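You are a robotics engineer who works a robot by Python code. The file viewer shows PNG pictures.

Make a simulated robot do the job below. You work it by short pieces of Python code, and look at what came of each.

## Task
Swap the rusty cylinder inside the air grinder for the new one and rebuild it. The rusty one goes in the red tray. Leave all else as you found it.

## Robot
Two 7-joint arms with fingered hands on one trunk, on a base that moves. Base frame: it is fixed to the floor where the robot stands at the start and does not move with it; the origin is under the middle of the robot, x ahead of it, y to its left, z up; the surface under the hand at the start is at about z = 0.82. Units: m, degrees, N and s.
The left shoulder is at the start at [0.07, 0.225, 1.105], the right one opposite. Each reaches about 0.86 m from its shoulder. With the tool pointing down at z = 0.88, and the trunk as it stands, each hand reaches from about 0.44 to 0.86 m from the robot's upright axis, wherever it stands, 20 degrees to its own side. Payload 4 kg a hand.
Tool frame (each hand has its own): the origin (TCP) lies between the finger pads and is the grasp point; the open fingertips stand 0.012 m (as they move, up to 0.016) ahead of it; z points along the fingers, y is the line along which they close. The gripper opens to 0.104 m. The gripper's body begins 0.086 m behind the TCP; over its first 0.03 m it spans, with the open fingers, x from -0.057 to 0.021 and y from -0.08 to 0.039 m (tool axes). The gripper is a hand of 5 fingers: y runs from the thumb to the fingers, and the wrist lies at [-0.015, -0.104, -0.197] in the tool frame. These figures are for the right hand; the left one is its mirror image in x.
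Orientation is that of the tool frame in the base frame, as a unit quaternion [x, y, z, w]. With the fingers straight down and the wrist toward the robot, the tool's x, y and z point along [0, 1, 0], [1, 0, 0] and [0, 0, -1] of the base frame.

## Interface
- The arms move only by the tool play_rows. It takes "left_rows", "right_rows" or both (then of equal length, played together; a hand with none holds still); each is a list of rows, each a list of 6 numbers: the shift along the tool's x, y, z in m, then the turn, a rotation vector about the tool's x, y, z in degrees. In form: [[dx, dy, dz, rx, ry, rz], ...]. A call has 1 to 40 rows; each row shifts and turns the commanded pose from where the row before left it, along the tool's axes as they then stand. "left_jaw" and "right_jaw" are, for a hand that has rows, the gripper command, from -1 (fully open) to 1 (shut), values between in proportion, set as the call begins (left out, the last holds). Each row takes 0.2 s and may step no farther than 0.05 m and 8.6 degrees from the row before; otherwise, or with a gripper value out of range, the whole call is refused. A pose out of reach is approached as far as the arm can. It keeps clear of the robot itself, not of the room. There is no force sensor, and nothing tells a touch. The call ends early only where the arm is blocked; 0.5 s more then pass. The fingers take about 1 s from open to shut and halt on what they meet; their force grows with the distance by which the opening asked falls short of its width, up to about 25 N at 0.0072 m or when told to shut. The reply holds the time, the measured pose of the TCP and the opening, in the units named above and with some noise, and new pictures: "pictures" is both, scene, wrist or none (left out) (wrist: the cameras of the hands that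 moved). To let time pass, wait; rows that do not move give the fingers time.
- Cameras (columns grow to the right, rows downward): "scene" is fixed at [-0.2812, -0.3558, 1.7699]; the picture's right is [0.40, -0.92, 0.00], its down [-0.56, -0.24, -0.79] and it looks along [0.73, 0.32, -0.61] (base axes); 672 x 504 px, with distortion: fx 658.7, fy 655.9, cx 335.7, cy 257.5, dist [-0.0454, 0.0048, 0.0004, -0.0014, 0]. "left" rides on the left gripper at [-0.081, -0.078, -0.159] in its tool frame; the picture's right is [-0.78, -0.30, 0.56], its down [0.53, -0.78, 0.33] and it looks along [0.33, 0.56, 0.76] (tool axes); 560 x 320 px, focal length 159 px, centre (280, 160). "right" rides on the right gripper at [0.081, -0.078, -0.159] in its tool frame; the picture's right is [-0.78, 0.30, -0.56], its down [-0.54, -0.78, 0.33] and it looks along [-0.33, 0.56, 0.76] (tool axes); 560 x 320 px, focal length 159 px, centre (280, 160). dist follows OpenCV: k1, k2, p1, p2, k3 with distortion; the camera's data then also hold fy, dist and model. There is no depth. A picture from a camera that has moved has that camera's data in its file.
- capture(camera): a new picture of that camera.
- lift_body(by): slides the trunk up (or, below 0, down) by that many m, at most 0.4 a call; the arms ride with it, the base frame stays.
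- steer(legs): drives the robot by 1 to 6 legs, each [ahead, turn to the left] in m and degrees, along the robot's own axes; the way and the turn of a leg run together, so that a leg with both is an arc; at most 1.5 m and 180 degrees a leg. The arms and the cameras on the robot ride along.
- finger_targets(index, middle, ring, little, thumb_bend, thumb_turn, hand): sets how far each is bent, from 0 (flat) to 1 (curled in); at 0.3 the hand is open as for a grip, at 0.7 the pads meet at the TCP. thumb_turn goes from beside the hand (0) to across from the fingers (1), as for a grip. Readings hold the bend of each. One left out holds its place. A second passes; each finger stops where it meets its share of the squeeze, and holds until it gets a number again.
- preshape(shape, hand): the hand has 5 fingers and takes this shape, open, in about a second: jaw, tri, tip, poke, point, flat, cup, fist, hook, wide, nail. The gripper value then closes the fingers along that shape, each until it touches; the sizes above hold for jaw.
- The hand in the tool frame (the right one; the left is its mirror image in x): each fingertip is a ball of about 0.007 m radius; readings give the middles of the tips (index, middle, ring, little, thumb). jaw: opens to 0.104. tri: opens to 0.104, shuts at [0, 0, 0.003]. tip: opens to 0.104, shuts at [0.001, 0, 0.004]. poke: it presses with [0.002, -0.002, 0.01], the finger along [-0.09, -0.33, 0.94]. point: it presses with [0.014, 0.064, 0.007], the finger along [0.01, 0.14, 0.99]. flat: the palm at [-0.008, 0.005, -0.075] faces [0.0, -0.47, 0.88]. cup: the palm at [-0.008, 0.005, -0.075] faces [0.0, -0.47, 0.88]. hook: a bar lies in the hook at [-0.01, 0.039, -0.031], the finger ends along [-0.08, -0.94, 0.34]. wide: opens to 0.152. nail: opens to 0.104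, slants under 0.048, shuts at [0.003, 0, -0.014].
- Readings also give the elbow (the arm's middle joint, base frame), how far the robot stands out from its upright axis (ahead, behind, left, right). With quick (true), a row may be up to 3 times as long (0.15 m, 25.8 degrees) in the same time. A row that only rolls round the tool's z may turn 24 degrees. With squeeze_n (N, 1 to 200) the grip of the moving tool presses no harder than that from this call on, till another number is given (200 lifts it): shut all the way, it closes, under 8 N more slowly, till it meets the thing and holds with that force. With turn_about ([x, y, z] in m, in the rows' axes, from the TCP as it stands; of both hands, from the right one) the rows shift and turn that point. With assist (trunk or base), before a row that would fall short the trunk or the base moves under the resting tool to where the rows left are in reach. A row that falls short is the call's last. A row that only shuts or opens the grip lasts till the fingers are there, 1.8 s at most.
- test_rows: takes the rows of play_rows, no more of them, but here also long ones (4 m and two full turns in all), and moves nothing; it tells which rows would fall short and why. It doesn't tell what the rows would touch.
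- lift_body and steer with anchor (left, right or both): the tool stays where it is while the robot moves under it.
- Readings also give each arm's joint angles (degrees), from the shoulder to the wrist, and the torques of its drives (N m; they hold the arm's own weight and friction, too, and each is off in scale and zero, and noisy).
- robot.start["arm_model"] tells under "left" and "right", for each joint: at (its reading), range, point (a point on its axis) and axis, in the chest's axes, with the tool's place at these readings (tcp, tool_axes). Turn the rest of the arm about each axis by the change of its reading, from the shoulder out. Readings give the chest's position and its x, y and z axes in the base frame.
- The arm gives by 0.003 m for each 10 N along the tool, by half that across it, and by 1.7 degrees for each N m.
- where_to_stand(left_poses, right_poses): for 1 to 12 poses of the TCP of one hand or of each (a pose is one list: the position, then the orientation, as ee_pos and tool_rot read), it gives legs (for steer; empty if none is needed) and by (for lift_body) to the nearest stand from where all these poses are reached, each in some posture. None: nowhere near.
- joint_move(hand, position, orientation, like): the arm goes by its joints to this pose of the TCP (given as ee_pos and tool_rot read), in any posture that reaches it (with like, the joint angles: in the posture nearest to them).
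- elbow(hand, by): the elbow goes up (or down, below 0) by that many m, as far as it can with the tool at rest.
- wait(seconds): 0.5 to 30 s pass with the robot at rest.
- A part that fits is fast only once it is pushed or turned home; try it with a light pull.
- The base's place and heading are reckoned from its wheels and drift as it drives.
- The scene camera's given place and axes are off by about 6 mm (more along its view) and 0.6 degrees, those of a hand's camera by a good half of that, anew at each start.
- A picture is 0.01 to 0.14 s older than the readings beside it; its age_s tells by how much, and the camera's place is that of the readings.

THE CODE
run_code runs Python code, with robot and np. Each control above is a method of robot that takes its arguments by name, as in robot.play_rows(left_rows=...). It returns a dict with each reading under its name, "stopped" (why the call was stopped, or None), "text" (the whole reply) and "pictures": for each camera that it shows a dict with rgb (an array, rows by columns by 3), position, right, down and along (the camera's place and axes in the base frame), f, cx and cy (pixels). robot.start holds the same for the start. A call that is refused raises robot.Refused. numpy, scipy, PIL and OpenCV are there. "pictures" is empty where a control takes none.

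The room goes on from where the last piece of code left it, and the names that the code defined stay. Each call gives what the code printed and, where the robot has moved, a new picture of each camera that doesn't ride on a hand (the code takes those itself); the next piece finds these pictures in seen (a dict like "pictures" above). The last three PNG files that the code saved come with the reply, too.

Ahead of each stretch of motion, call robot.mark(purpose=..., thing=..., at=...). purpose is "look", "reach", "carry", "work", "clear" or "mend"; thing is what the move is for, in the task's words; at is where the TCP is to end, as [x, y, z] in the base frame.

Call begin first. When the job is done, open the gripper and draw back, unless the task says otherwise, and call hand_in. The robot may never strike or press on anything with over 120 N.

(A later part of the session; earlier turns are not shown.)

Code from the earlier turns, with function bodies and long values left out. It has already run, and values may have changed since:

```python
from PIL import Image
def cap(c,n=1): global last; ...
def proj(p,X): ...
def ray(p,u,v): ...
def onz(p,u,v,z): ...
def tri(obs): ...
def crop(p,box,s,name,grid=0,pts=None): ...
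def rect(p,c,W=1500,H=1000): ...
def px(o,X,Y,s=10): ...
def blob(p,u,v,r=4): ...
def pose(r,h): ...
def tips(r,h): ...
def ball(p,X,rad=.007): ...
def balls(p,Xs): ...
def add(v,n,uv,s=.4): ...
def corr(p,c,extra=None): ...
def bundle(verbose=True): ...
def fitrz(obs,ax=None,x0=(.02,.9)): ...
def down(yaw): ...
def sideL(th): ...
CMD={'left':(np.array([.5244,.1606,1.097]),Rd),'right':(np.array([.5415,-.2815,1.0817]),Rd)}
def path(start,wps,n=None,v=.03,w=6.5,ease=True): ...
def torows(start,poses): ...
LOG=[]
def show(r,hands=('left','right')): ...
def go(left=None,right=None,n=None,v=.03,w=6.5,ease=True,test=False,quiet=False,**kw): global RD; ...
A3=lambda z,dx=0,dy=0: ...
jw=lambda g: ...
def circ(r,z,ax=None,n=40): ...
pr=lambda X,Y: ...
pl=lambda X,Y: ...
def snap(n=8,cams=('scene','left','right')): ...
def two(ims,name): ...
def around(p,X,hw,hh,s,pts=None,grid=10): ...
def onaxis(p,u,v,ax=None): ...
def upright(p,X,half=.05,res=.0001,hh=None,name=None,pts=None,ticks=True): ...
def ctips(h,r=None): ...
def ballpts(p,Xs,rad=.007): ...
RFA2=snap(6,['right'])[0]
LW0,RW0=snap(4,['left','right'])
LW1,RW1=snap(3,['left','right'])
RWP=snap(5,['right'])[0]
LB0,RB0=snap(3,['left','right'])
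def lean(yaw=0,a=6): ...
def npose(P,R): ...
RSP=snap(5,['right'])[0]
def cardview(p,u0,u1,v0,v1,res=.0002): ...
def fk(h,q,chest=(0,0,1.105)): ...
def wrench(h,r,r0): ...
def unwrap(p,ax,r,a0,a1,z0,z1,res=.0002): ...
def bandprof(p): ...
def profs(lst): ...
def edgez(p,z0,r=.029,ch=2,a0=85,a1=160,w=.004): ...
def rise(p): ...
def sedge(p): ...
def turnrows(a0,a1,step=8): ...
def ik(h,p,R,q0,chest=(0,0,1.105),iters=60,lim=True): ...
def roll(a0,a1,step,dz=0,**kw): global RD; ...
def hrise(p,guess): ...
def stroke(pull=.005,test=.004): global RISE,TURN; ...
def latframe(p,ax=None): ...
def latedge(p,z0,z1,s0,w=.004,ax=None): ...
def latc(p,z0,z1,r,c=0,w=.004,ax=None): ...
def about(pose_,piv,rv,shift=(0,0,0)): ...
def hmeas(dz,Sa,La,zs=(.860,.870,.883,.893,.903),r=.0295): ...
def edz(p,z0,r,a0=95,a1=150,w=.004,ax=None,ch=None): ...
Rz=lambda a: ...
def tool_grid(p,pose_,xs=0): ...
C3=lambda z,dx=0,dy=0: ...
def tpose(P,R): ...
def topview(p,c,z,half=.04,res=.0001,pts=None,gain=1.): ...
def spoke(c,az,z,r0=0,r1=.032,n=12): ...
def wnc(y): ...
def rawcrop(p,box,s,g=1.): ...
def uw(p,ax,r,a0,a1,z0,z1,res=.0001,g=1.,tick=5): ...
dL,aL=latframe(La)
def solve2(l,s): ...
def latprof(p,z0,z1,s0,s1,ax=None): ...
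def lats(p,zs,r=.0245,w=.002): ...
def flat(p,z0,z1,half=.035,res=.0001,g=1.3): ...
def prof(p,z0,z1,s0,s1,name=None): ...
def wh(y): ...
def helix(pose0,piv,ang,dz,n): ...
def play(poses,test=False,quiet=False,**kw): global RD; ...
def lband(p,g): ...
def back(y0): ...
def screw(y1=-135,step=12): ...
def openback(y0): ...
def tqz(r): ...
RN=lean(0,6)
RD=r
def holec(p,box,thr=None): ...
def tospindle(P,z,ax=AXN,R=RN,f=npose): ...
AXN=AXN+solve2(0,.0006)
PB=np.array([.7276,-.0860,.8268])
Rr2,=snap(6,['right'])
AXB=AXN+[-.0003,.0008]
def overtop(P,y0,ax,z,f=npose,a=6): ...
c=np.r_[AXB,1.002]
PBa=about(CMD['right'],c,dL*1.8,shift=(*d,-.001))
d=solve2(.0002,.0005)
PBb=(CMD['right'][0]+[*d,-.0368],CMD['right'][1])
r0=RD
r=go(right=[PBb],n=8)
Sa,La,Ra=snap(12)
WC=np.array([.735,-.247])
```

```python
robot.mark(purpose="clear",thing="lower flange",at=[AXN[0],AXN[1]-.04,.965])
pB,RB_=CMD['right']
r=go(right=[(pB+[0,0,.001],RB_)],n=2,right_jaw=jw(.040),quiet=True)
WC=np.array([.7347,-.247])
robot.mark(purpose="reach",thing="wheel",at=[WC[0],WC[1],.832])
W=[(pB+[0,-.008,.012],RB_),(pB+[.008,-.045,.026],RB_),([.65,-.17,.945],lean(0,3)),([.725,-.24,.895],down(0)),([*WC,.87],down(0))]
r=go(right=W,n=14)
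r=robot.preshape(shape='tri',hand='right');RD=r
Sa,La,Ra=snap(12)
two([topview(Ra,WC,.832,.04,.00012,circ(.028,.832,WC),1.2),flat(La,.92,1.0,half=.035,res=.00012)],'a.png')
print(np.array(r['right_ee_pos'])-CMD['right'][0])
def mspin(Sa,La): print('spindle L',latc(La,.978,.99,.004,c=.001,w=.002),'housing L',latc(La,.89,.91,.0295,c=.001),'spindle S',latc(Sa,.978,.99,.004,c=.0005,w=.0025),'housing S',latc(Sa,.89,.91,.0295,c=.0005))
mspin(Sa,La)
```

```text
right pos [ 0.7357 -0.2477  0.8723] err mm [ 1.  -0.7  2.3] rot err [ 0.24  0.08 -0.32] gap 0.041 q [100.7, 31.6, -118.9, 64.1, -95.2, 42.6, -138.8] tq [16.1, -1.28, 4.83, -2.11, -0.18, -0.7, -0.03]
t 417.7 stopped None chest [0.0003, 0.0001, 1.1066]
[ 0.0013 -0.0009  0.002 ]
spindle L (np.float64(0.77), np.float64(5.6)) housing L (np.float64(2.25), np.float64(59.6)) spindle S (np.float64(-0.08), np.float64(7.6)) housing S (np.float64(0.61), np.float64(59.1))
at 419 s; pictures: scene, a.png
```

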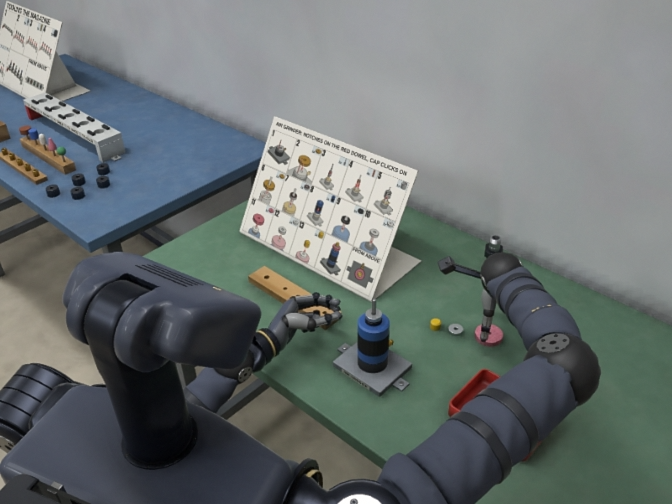

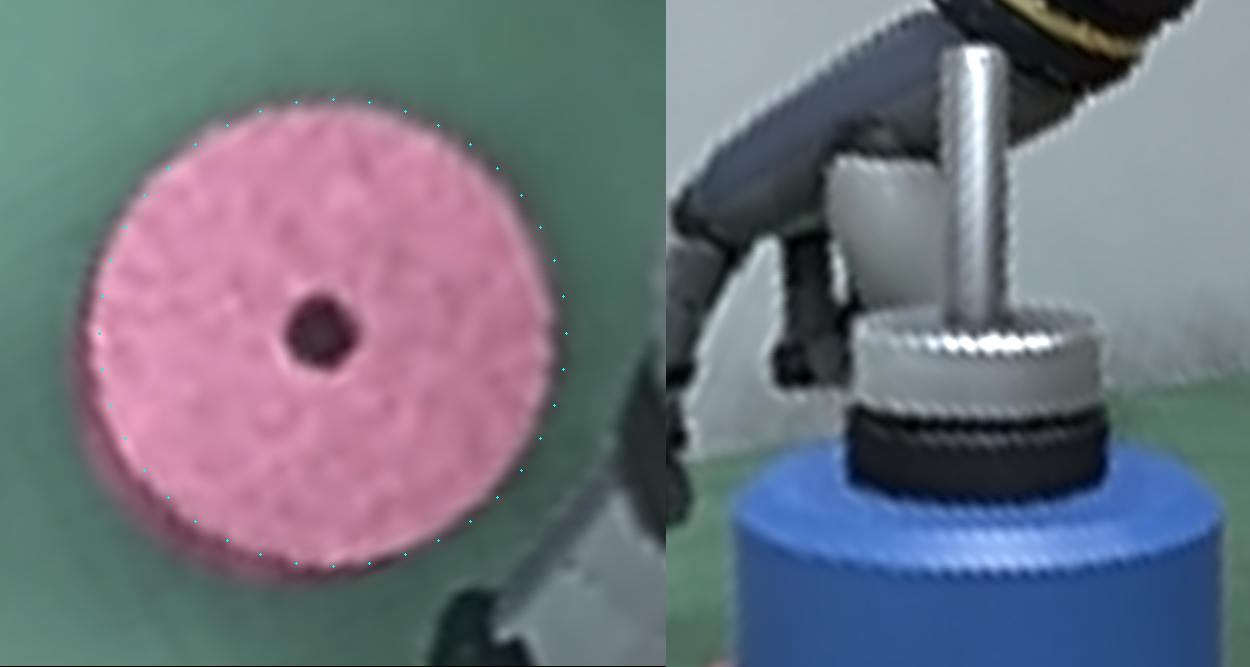

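```python
PW=np.array([.7345,-.2458,.8314]);r0=RD
r=go(right=[(PW,down(0))],n=7,right_jaw=jw(.066));print(r['right_fingertips'],wrench('right',r,r0))
Rw0,=snap(6,['right'])
r=go(right=[(PW,down(0))],n=1,right_jaw=1,squeeze_n=9);print(r['right_fingertips'])
robot.mark(purpose="carry",thing="wheel onto the spindle",at=[.566,-.056,.972])
r=go(right=[(PW+[0,0,.018],down(0))],n=3,ease=False);print(r['right_fingertips'])
Rw1,=snap(6,['right'])
two([rawcrop(p,(220,130,320,240),4,1.3) for p in (RWP,Rw0,Rw1,RW1)],'a.png')
```

```text
right pos [ 0.7349 -0.2479  0.8338] err mm [ 0.4 -2.1  2.4] rot err [ 0.24  0.08 -0.32] gap 0.0655 q [96.9, 30.9, -119.7, 62.9, -97.8, 39.2, -136.5] tq [15.71, -1.78, 5.15, -2.59, -0.02, -0.78, -0.13]
t 420.6 stopped None chest [0.0003, 0.0002, 1.1066]
[[0.0092, 0.0395, 0.0041], [-0.0087, 0.0398, 0.0042], [-0.0243, -0.0071, -0.0556], [-0.0358, -0.0082, -0.0618], [0.0005, -0.0413, 0.0032]] [ 1.86 -0.52  0.15  0.25  0.51  0.29]
right pos [ 0.7352 -0.2478  0.8338] err mm [ 0.7 -2.   2.4] rot err [ 0.24  0.08 -0.32] gap 0.0488 q [96.9, 30.9, -119.7, 62.9, -97.8, 39.2, -136.5] tq [15.83, -1.08, 5.12, -2.58, -0.08, -0.68, -0.13]
t 422.1 stopped None chest [0.0005, 0.0001, 1.1066]
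[[0.0093, 0.0313, 0.0042], [-0.0096, 0.0314, 0.0044], [-0.0255, -0.0069, -0.0605], [-0.0356, -0.0073, -0.0663], [-0.0004, -0.0332, 0.0032]]
right pos [ 0.7346 -0.2468  0.8528] err mm [ 0.1 -1.   3.4] rot err [ 0.24  0.08 -0.32] gap 0.0483 q [98.7, 31.5, -119.0, 64.0, -97.1, 41.0, -137.3] tq [16.19, -1.22, 5.41, -2.73, -0.08, -0.67, -0.11]
t 423.1 stopped None chest [0.0003, 0.0001, 1.1066]
[[0.0085, 0.0294, 0.0036], [-0.0096, 0.0314, 0.0044], [-0.0247, -0.0036, -0.0662], [-0.0363, -0.0046, -0.0702], [-0.0004, -0.0332, 0.0032]]
at 423 s; pictures: scene, a.png
```

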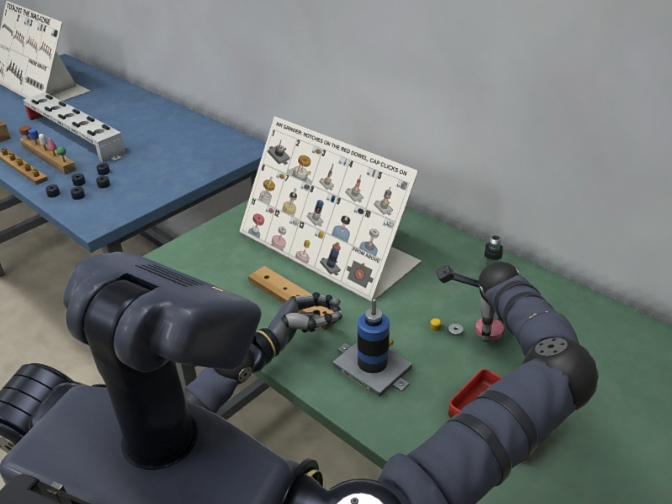

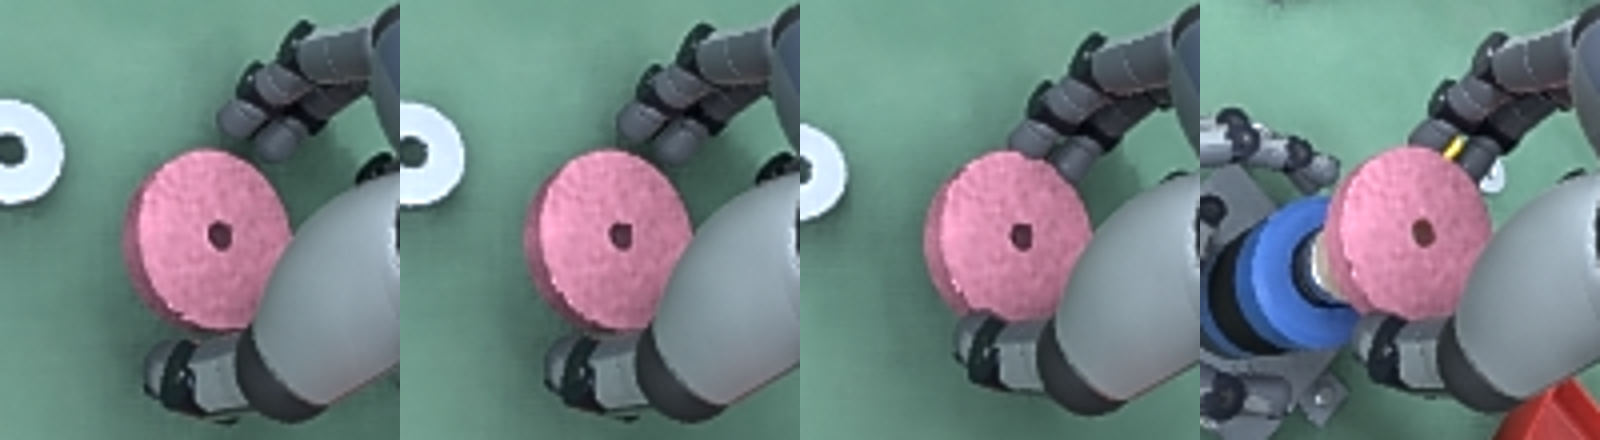

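```python
AXW=np.array([.5660,-.0555])
idp=lambda P,R:(np.array(P,float),R)
r=go(right=tospindle(PW,1.011,AXW,down(0),idp),n=16);print(r['right_fingertips'])
Sa,La,Ra=snap(12)
two([flat(La,.97,1.03,half=.04,res=.0001),flat(Sa,.97,1.03,half=.04,res=.0001,g=1.3)],'a.png')
rawcrop(Ra,(230,135,320,235),7,1.1).save('b.png')
print('L wheel',latc(La,1.001,1.005,.028,c=.002),'spindle',latc(La,.978,.99,.004,c=.002,w=.0015),'housing',latc(La,.89,.91,.0295,c=.001))
print('S wheel',latc(Sa,1.002,1.010,.028,c=.0),'housing',latc(Sa,.89,.91,.0295,c=.0005))
```

```text
right pos [ 0.5672 -0.0566  1.0118] err mm [ 1.2 -1.1  0.8] rot err [ 0.24  0.08 -0.32] gap 0.0483 q [124.5, 24.3, -114.4, 101.8, -97.9, 65.8, -99.9] tq [12.43, -0.57, 5.37, -3.57, -0.32, -0.23, -0.12]
t 426.9 stopped None chest [0.0005, 0.0002, 1.1035]
[[0.0085, 0.0294, 0.0036], [-0.0096, 0.0314, 0.0044], [-0.0251, -0.0041, -0.066], [-0.0374, -0.0049, -0.0703], [-0.0004, -0.0332, 0.0032]]
L wheel (np.float64(3.88), np.float64(59.5)) spindle (np.float64(2.02), np.float64(7.7)) housing (np.float64(2.19), np.float64(59.5))
S wheel (np.float64(1.66), np.float64(52.4)) housing (np.float64(0.61), np.float64(59.1))
at 427 s; pictures: scene, a.png, b.png
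```

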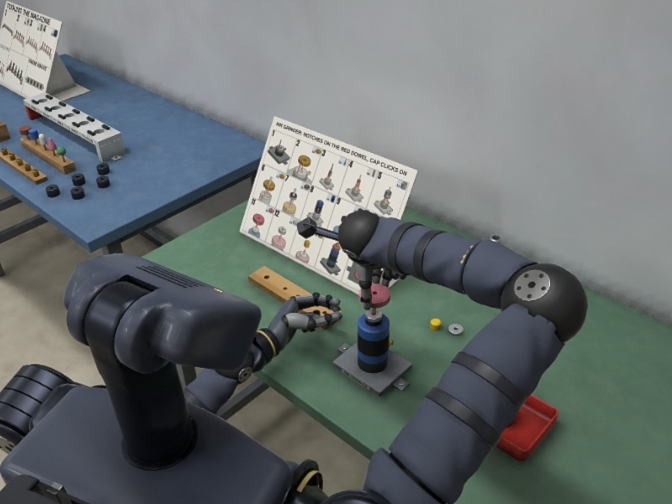

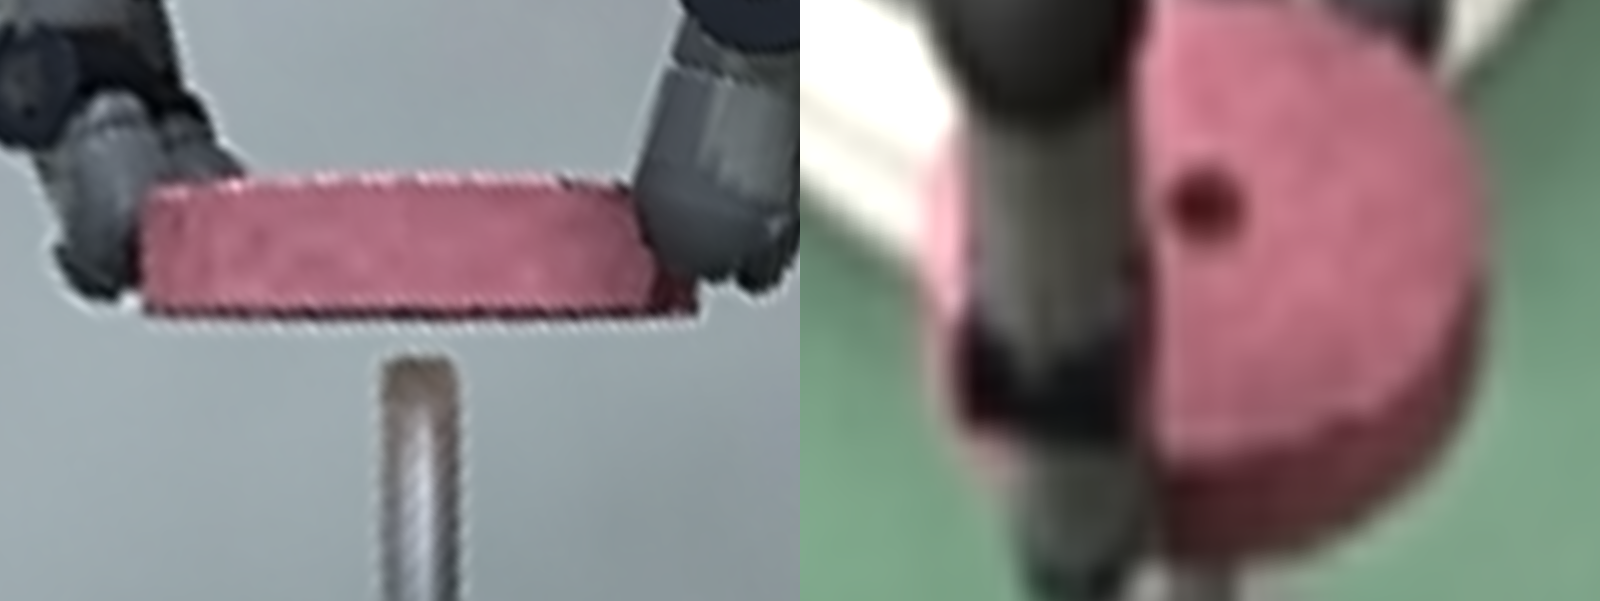

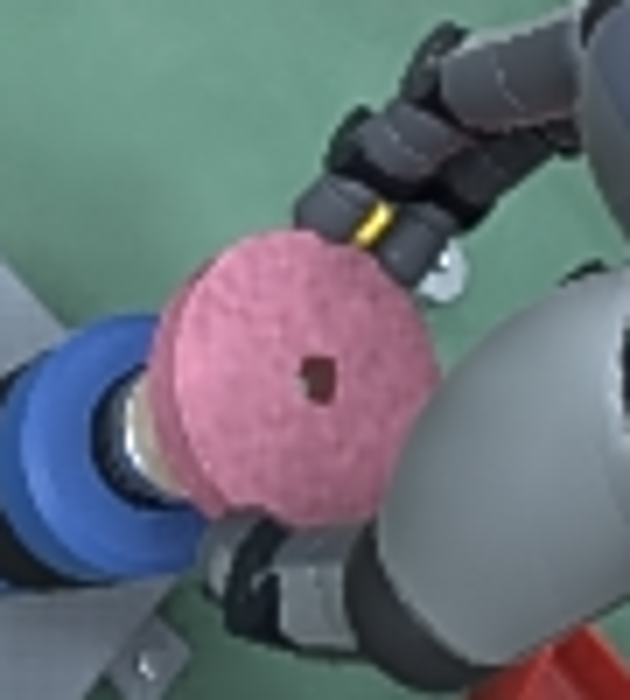

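```python
AXW=AXW+solve2(.0002,-.0004);r0=RD
r=go(right=[([*AXW,.999],down(0))],n=5);print(r['right_fingertips'],wrench('right',r,r0))
Sa,La,Ra=snap(8)
two([flat(La,.96,1.02,half=.04,res=.0001),flat(Sa,.96,1.02,half=.04,res=.0001,g=1.3)],'a.png')
```

```text
right pos [ 0.5661 -0.056   1.0012] err mm [ 0.5 -0.8  2.2] rot err [ 0.24  0.08 -0.32] gap 0.0483 q [123.5, 24.2, -115.0, 102.4, -99.4, 65.1, -98.5] tq [12.65, -0.49, 5.42, -3.18, -0.43, -0.2, -0.05]
t 428.3 stopped None chest [0.0005, 0.0004, 1.1035]
[[0.0085, 0.0294, 0.0036], [-0.0096, 0.0314, 0.0044], [-0.0251, -0.0041, -0.066], [-0.0374, -0.0049, -0.0703], [-0.0004, -0.0332, 0.0032]] [-2.09 -0.82 -0.34  0.16 -0.6  -0.04]
at 428 s; pictures: scene, a.png
```

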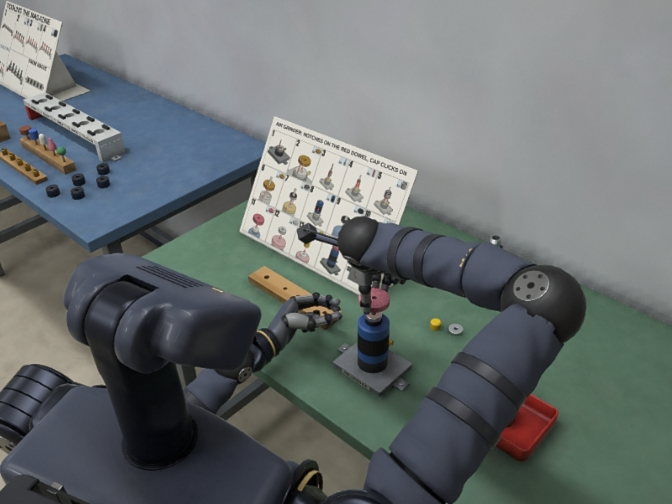

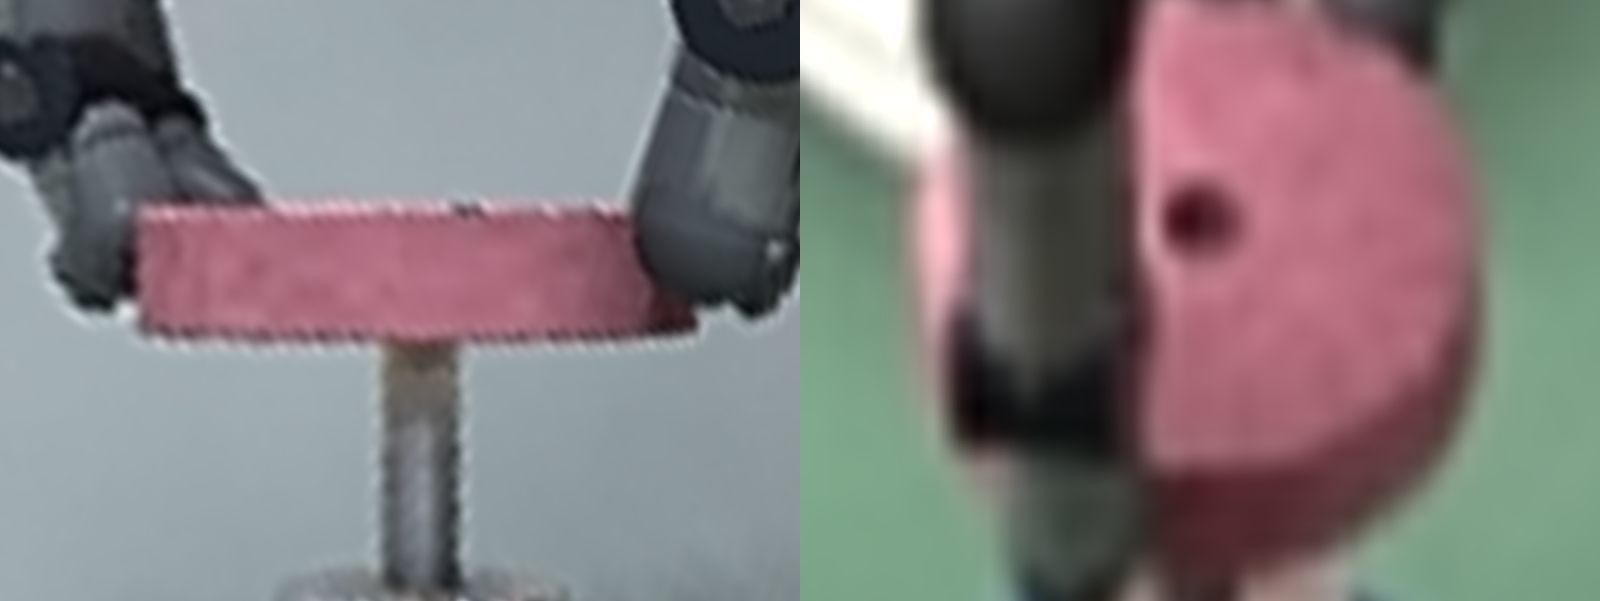

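```python
AXW=AXW+solve2(.0002,.0002);r0=RD
r=go(right=[([*AXW,.9718],down(0))],n=6);print(r['right_fingertips'],wrench('right',r,r0))
Sa,La,Ra=snap(10)
two([flat(La,.93,1.0,half=.04,res=.0001),flat(LW0,.93,1.0,half=.04,res=.0001)],'a.png')
FA=np.array([.7255,-.1805])
two([topview(p,FA,.828,.03,.0001,circ(.015,.828,FA),1.) for p in (Sa,Rw0,RFA2)],'b.png')
```

```text
right pos [ 0.5669 -0.0568  0.9744] err mm [ 1.4 -1.3  2.6] rot err [ 0.32  0.   -0.32] gap 0.0483 q [121.9, 23.7, -117.5, 103.7, -102.7, 62.8, -95.3] tq [11.9, -1.27, 4.7, -2.53, -0.16, 0.08, -0.15]
t 429.9 stopped None chest [-0.0008, 0.0001, 1.1048]
[[0.0085, 0.0294, 0.0036], [-0.0096, 0.0314, 0.0044], [-0.0251, -0.0041, -0.066], [-0.0374, -0.0049, -0.0703], [-0.0004, -0.0332, 0.0032]] [-0.69  1.13 -1.48 -0.48  0.08 -0.21]
at 430 s; pictures: scene, a.png, b.png
```

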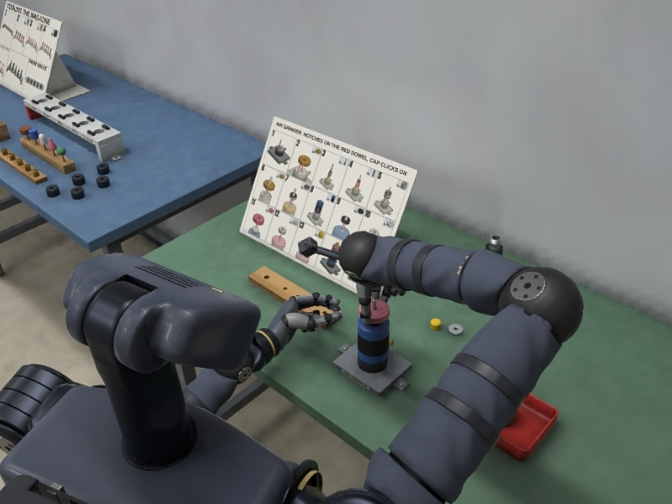

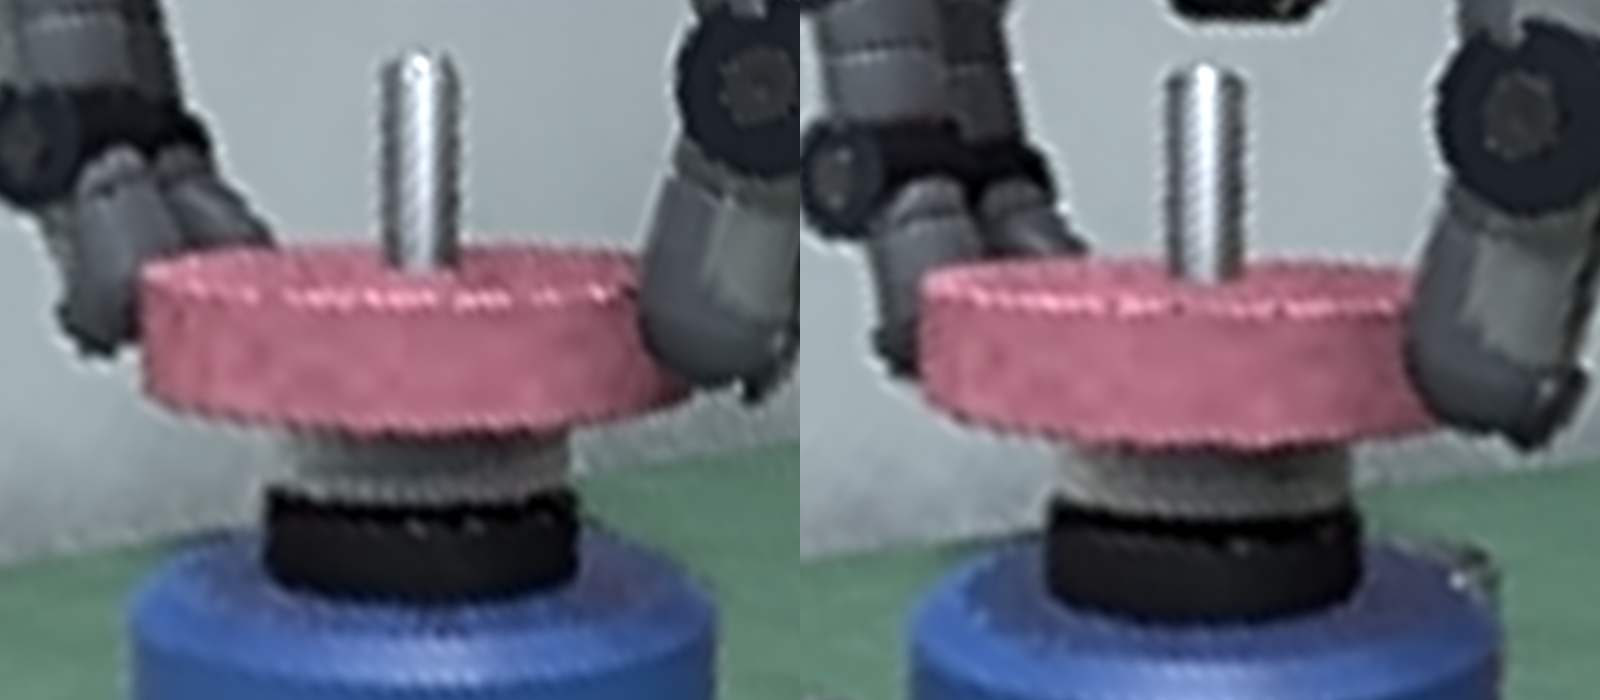

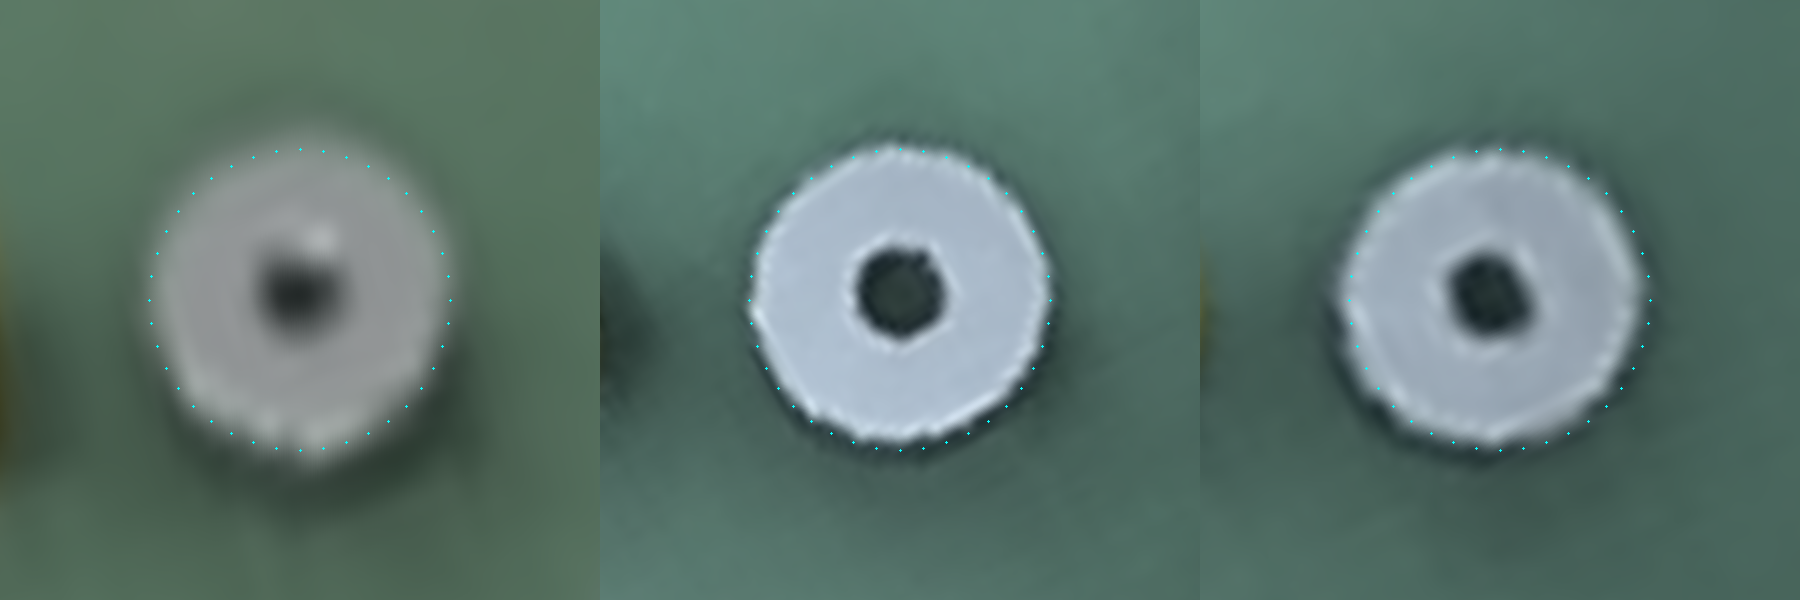

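```python
robot.mark(purpose="clear",thing="wheel",at=[AXW[0],AXW[1]-.04,1.0])
r=go(right=[([*AXW,.9728],down(0))],n=2,right_jaw=jw(.068),quiet=True)
FA=np.array([.7257,-.1797])
robot.mark(purpose="reach",thing="upper flange",at=[FA[0],FA[1],.814])
W=[([AXW[0],AXW[1]-.005,.988],down(0)),([AXW[0]+.01,AXW[1]-.04,1.003],lean(0,1)),([.655,-.135,.96],lean(0,4)),npose([.718,-.175,.905],RN),npose([*FA,.872],RN)]
r=go(right=W,n=14)
r=robot.preshape(shape='nail',hand='right');RD=r
Sa,La,Ra=snap(12)
two([topview(Ra,FA,.828,.03,.0001,circ(.015,.828,FA),1.2),flat(La,.92,1.0,half=.035,res=.000133)],'a.png')
print(np.array(r['right_ee_pos'])-CMD['right'][0])
mspin(Sa,La)
```

```text
right pos [ 0.7248 -0.1807  0.86  ] err mm [-0.6 -0.3  2.7] rot err [-0.09  0.09 -0.08] gap 0.0681 q [99.6, 28.6, -118.2, 68.1, -97.9, 40.3, -128.6] tq [15.94, -1.03, 5.21, -1.99, -0.17, -0.79, -0.03]
t 434.6 stopped None chest [-0.0003, -0.0001, 1.105]
[-0.0007     -0.00042771  0.00305053]
spindle L (np.float64(0.68), np.float64(5.7)) housing L (np.float64(2.19), np.float64(59.6)) spindle S (np.float64(-0.11), np.float64(7.3)) housing S (np.float64(0.59), np.float64(59.1))
at 453 s; pictures: scene, a.png
```

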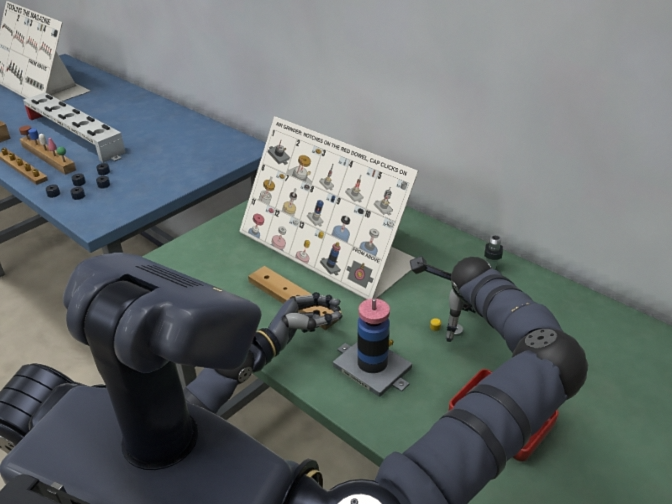

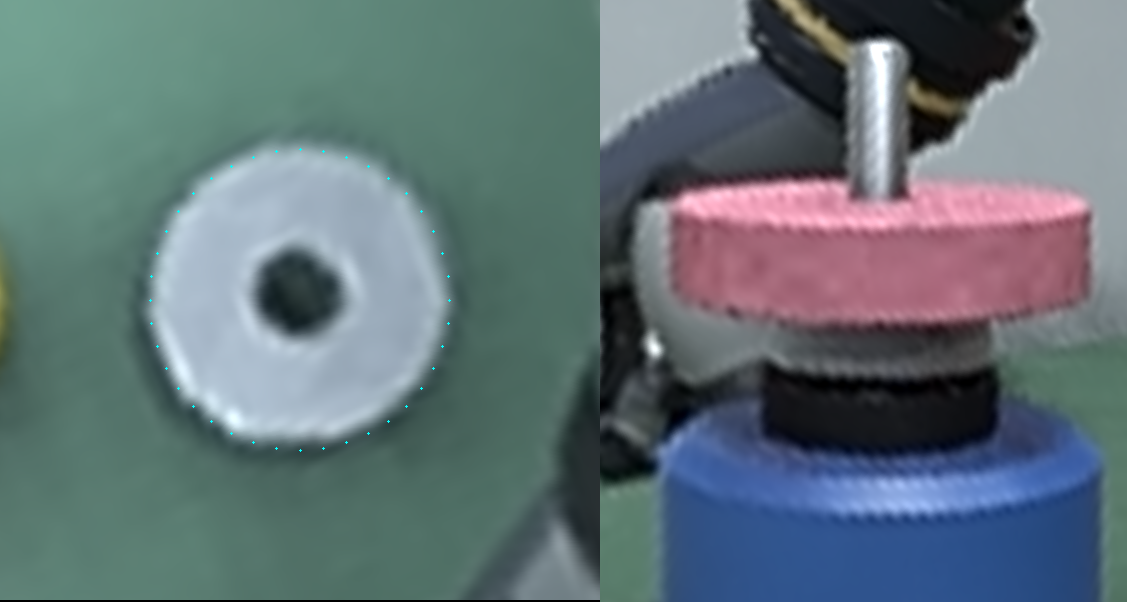

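```python
S2_,L2_,R2_=snap(3)
def dif(a,b,s): return Image.fromarray(np.clip(128+2*(a['rgbf']-b['rgbf']),0,255).astype(np.uint8)).resize((int(a['rgbf'].shape[1]*s),int(a['rgbf'].shape[0]*s)),Image.BICUBIC)
dif(Sa,S2_,1.5).save('a.png');dif(La,L2_,2).save('b.png');dif(Ra,R2_,2).save('c.png')
print(last['text'][:200])
```

```text
taken
at 460 s; pictures: a.png, b.png, c.png
```

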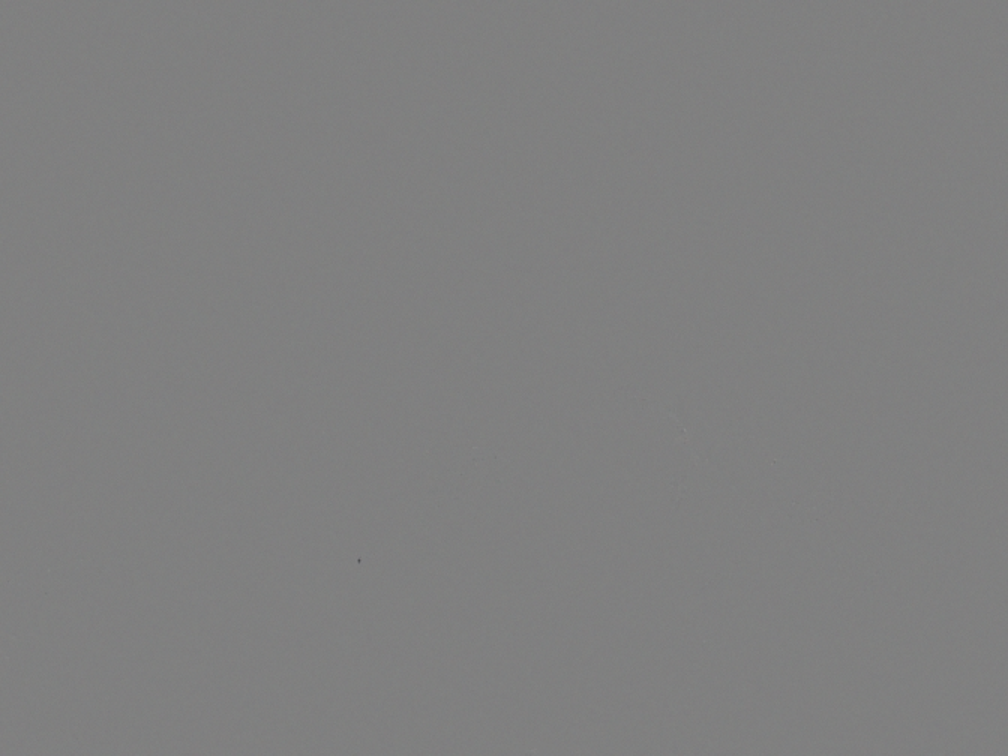

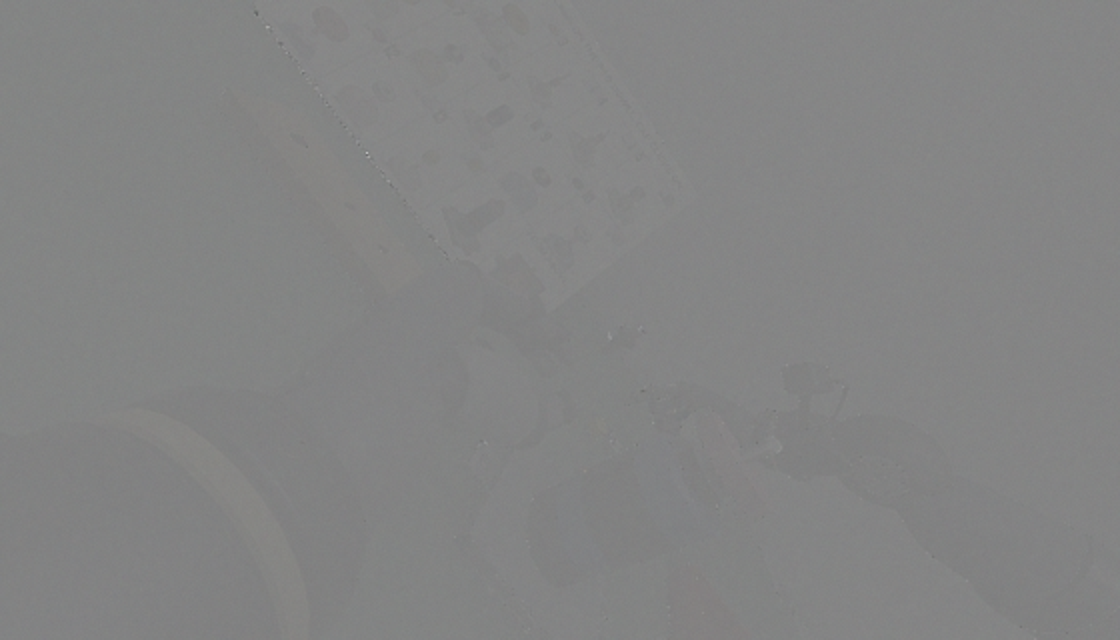

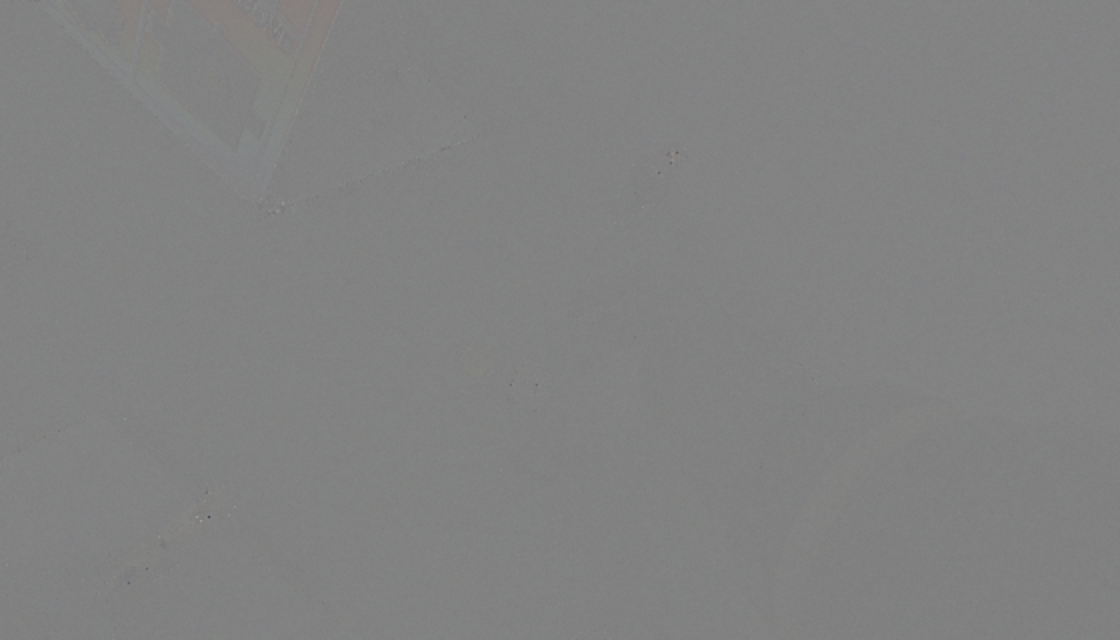

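```python
PA=np.array([.7263,-.1797,.8265]);r0=RD
r=go(right=[npose(PA+[0,0,.015],RN),npose(PA,RN)],n=8,right_jaw=jw(.038));print(r['right_fingertips'],wrench('right',r,r0))
Ra,=snap(2,['right'])
two([rawcrop(p,(250,140,330,220),7,g) for p,g in ((RSP,1.6),(Ra,1.4))],'a.png')
```

```text
right pos [ 0.7271 -0.1818  0.8135] err mm [ 1.1 -1.4  1.7] rot err [-0.09  0.09 -0.08] gap 0.0365 q [94.7, 27.2, -119.0, 65.1, -100.8, 36.4, -127.0] tq [15.99, -1.45, 5.15, -2.12, -0.11, -0.67, -0.07]
t 463.6 stopped None chest [-0.0004, -0.0001, 1.105]
[[0.002, 0.0253, -0.0148], [-0.008, -0.0035, -0.0472], [-0.0245, -0.0068, -0.0562], [-0.0361, -0.0089, -0.0614], [0.001, -0.0273, -0.0152]] [-1.72  0.32  0.01 -0.1  -0.47 -0.21]
at 464 s; pictures: scene, a.png
```

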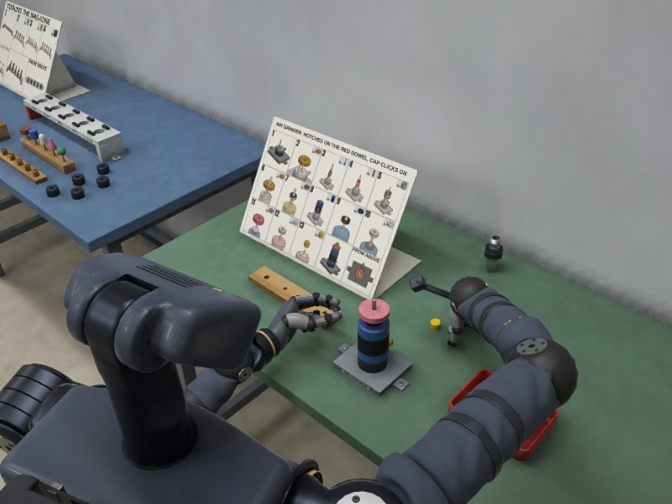

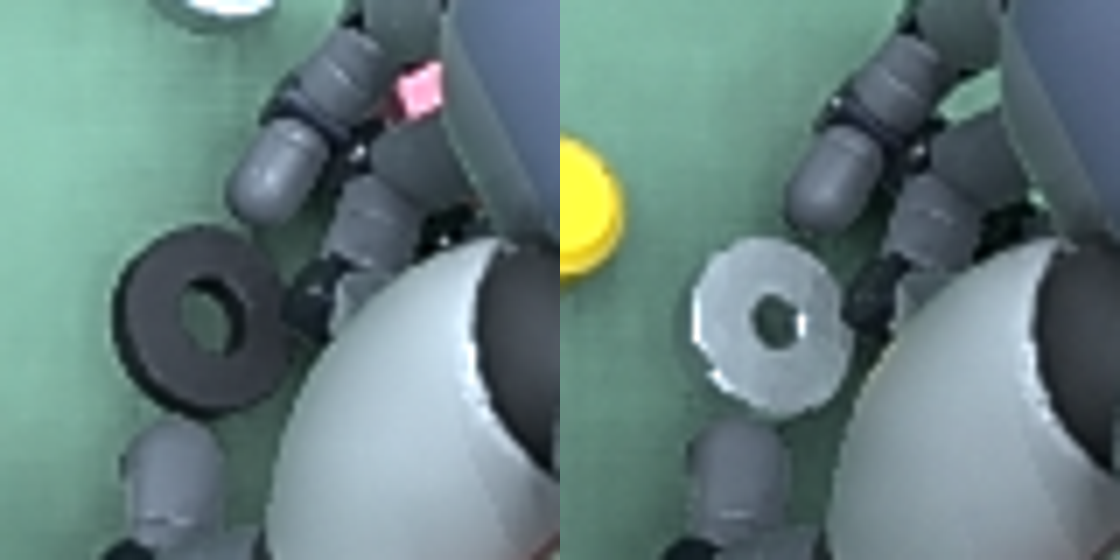

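```python
r=go(right=[npose(PA,RN)],n=1,right_jaw=1,squeeze_n=9);print(r['right_fingertips'])
robot.mark(purpose="carry",thing="upper flange onto the wheel",at=[.5655,-.056,.966])
r=go(right=[npose(PA+[0,0,.02],RN)],n=3,ease=False);print(r['right_fingertips'])
if r['right_finger_gap']>.02:
    AXA=np.array([.5654,-.0549])
    P=PA;a=np.r_[AXA,1.0065];m=lambda t,zz:np.r_[P[:2]+(a[:2]-P[:2])*t,zz]
    r=go(right=[npose(m(.05,.915),RN),npose(m(.4,1.005),RN),npose(m(.93,1.016),RN),npose(a,RN)],n=15);print(r['right_fingertips'])
Sa,La,Ra=snap(5)
two([flat(La,.975,1.025,half=.03,res=.00008),flat(Sa,.975,1.025,half=.03,res=.00008,g=1.5)],'a.png')
two([rawcrop(p,(250,140,330,220),7,1.1) for p in (Rr2,Ra)],'b.png')
```

```text
right pos [ 0.7271 -0.1816  0.8137] err mm [ 1.1 -1.2  1.9] rot err [-0.09  0.09 -0.08] gap 0.025 q [94.7, 27.2, -119.0, 65.1, -100.8, 36.4, -127.0] tq [15.94, -0.85, 5.12, -2.28, -0.11, -0.66, -0.06]
t 464.9 stopped None chest [-0.0004, -0.0001, 1.105]
[[0.0024, 0.0188, -0.0132], [-0.0088, -0.0036, -0.0509], [-0.0254, -0.0073, -0.0603], [-0.036, -0.0087, -0.065], [0.0025, -0.021, -0.0152]]
right pos [ 0.7269 -0.1807  0.8343] err mm [ 0.9 -0.3  2.5] rot err [-0.09  0.09 -0.08] gap 0.0225 q [96.7, 27.9, -118.3, 66.3, -99.7, 38.3, -127.9] tq [15.95, -1.59, 5.41, -2.51, -0.06, -0.64, -0.12]
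t 466.0 stopped None chest [-0.0004, -0.0001, 1.105]
[[0.0024, 0.0194, -0.0124], [-0.008, -0.0029, -0.0591], [-0.0245, -0.0059, -0.065], [-0.0354, -0.0064, -0.0703], [0.003, -0.0214, -0.0146]]
right pos [ 0.5663 -0.0574  0.9923] err mm [ 1.2 -1.8  0.5] rot err [-0.25 -0.08 -0.09] gap 0.0226 q [123.0, 27.6, -116.0, 104.9, -101.0, 59.7, -95.9] tq [12.89, -1.16, 5.64, -3.42, -0.26, -0.24, -0.13]
t 469.5 stopped None chest [0.0001, 0.0006, 1.1037]
[[0.0026, 0.0177, -0.0121], [-0.008, -0.0029, -0.0591], [-0.025, -0.0044, -0.0662], [-0.0371, -0.0054, -0.0701], [0.0014, -0.0213, -0.0157]]
at 469 s; pictures: scene, a.png, b.png
```

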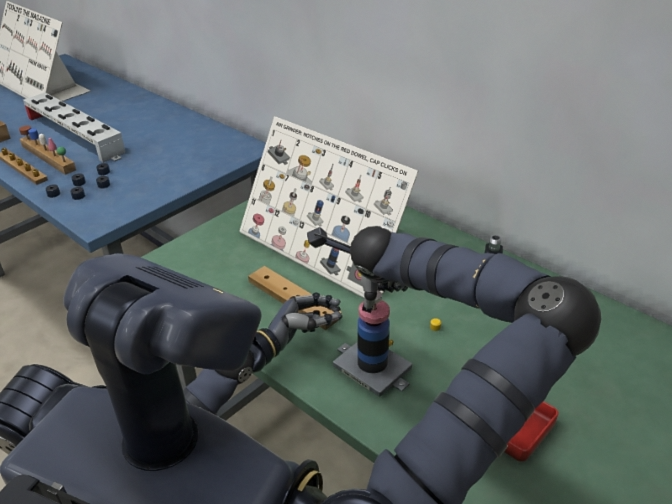

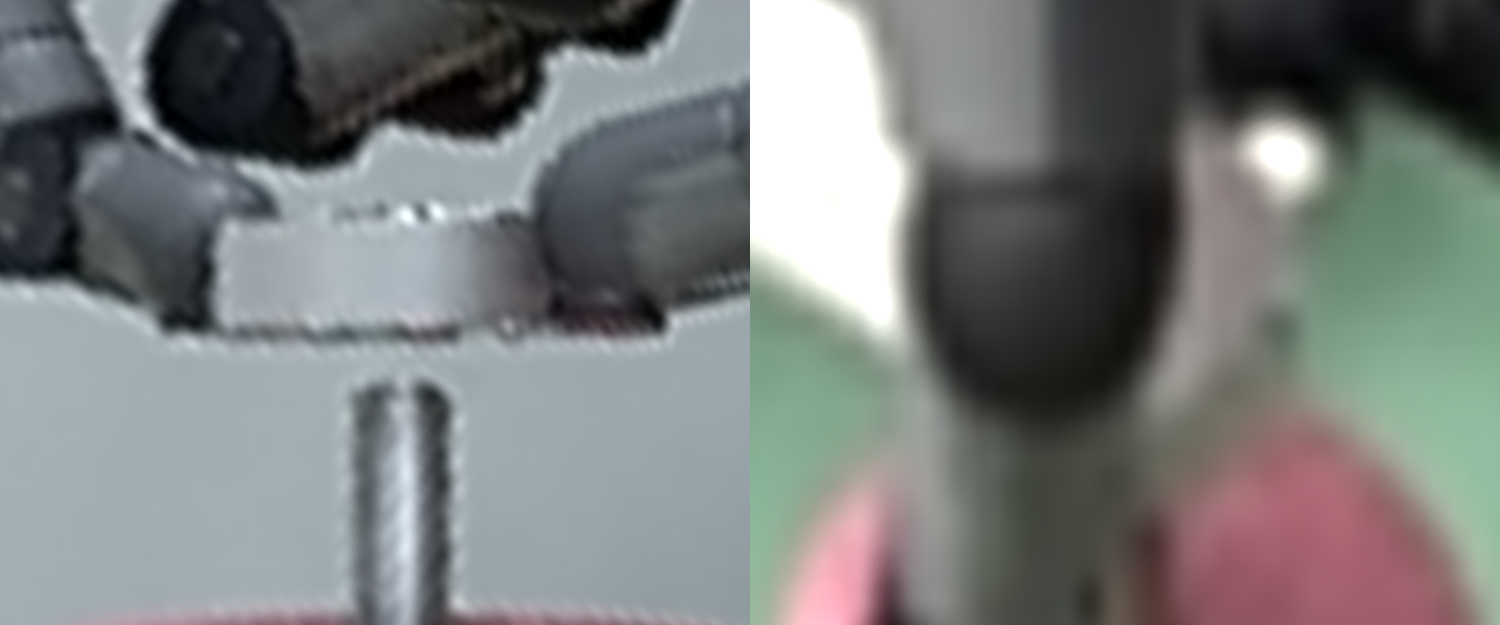

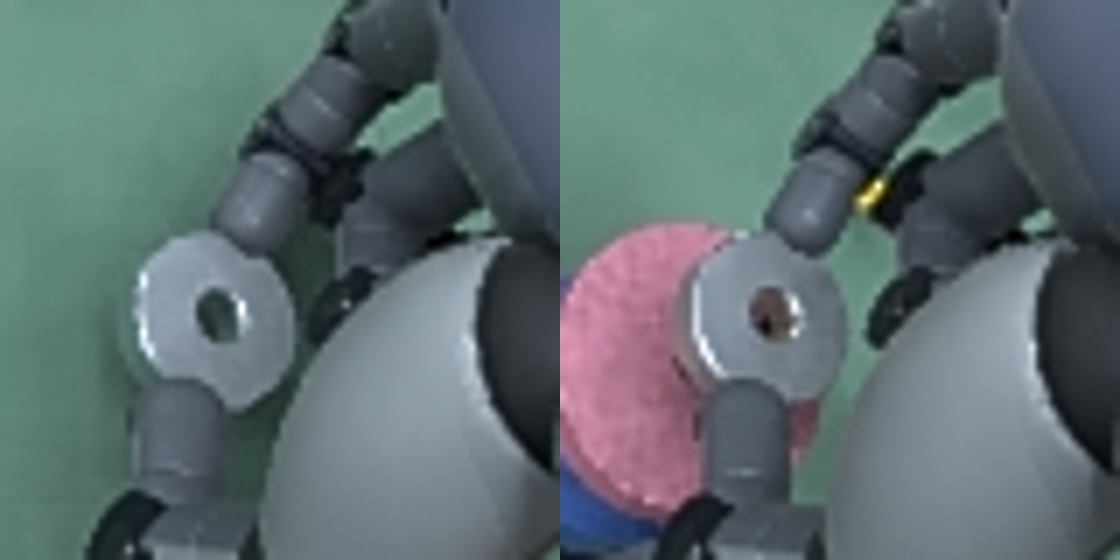

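```python
AXA=AXA+solve2(.00035,.0005);r0=RD
r=go(right=[npose([*AXA,1.005],RN),npose([*AXA,.9955],RN)],n=6);w=wrench('right',r,r0);print(r['right_fingertips'],w)
La,=snap(3,['left'])
flat(La,.96,1.015,half=.03,res=.00008).save('a.png')
```

```text
right pos [ 0.5674 -0.0571  0.9834] err mm [ 2.4 -1.   2.6] rot err [-0.09  0.09 -0.08] gap 0.0226 q [121.9, 27.6, -116.6, 105.2, -102.5, 59.1, -95.0] tq [12.54, -1.55, 5.55, -2.78, -0.34, -0.35, -0.01]
t 470.8 stopped None chest [0.0, 0.0005, 1.1038]
[[0.0026, 0.0177, -0.0121], [-0.008, -0.0029, -0.0591], [-0.025, -0.0044, -0.0662], [-0.0371, -0.0054, -0.0701], [0.0014, -0.0213, -0.0157]] [-2.    0.44 -1.73  0.12 -0.74 -0.17]
at 471 s; pictures: scene, a.png
```

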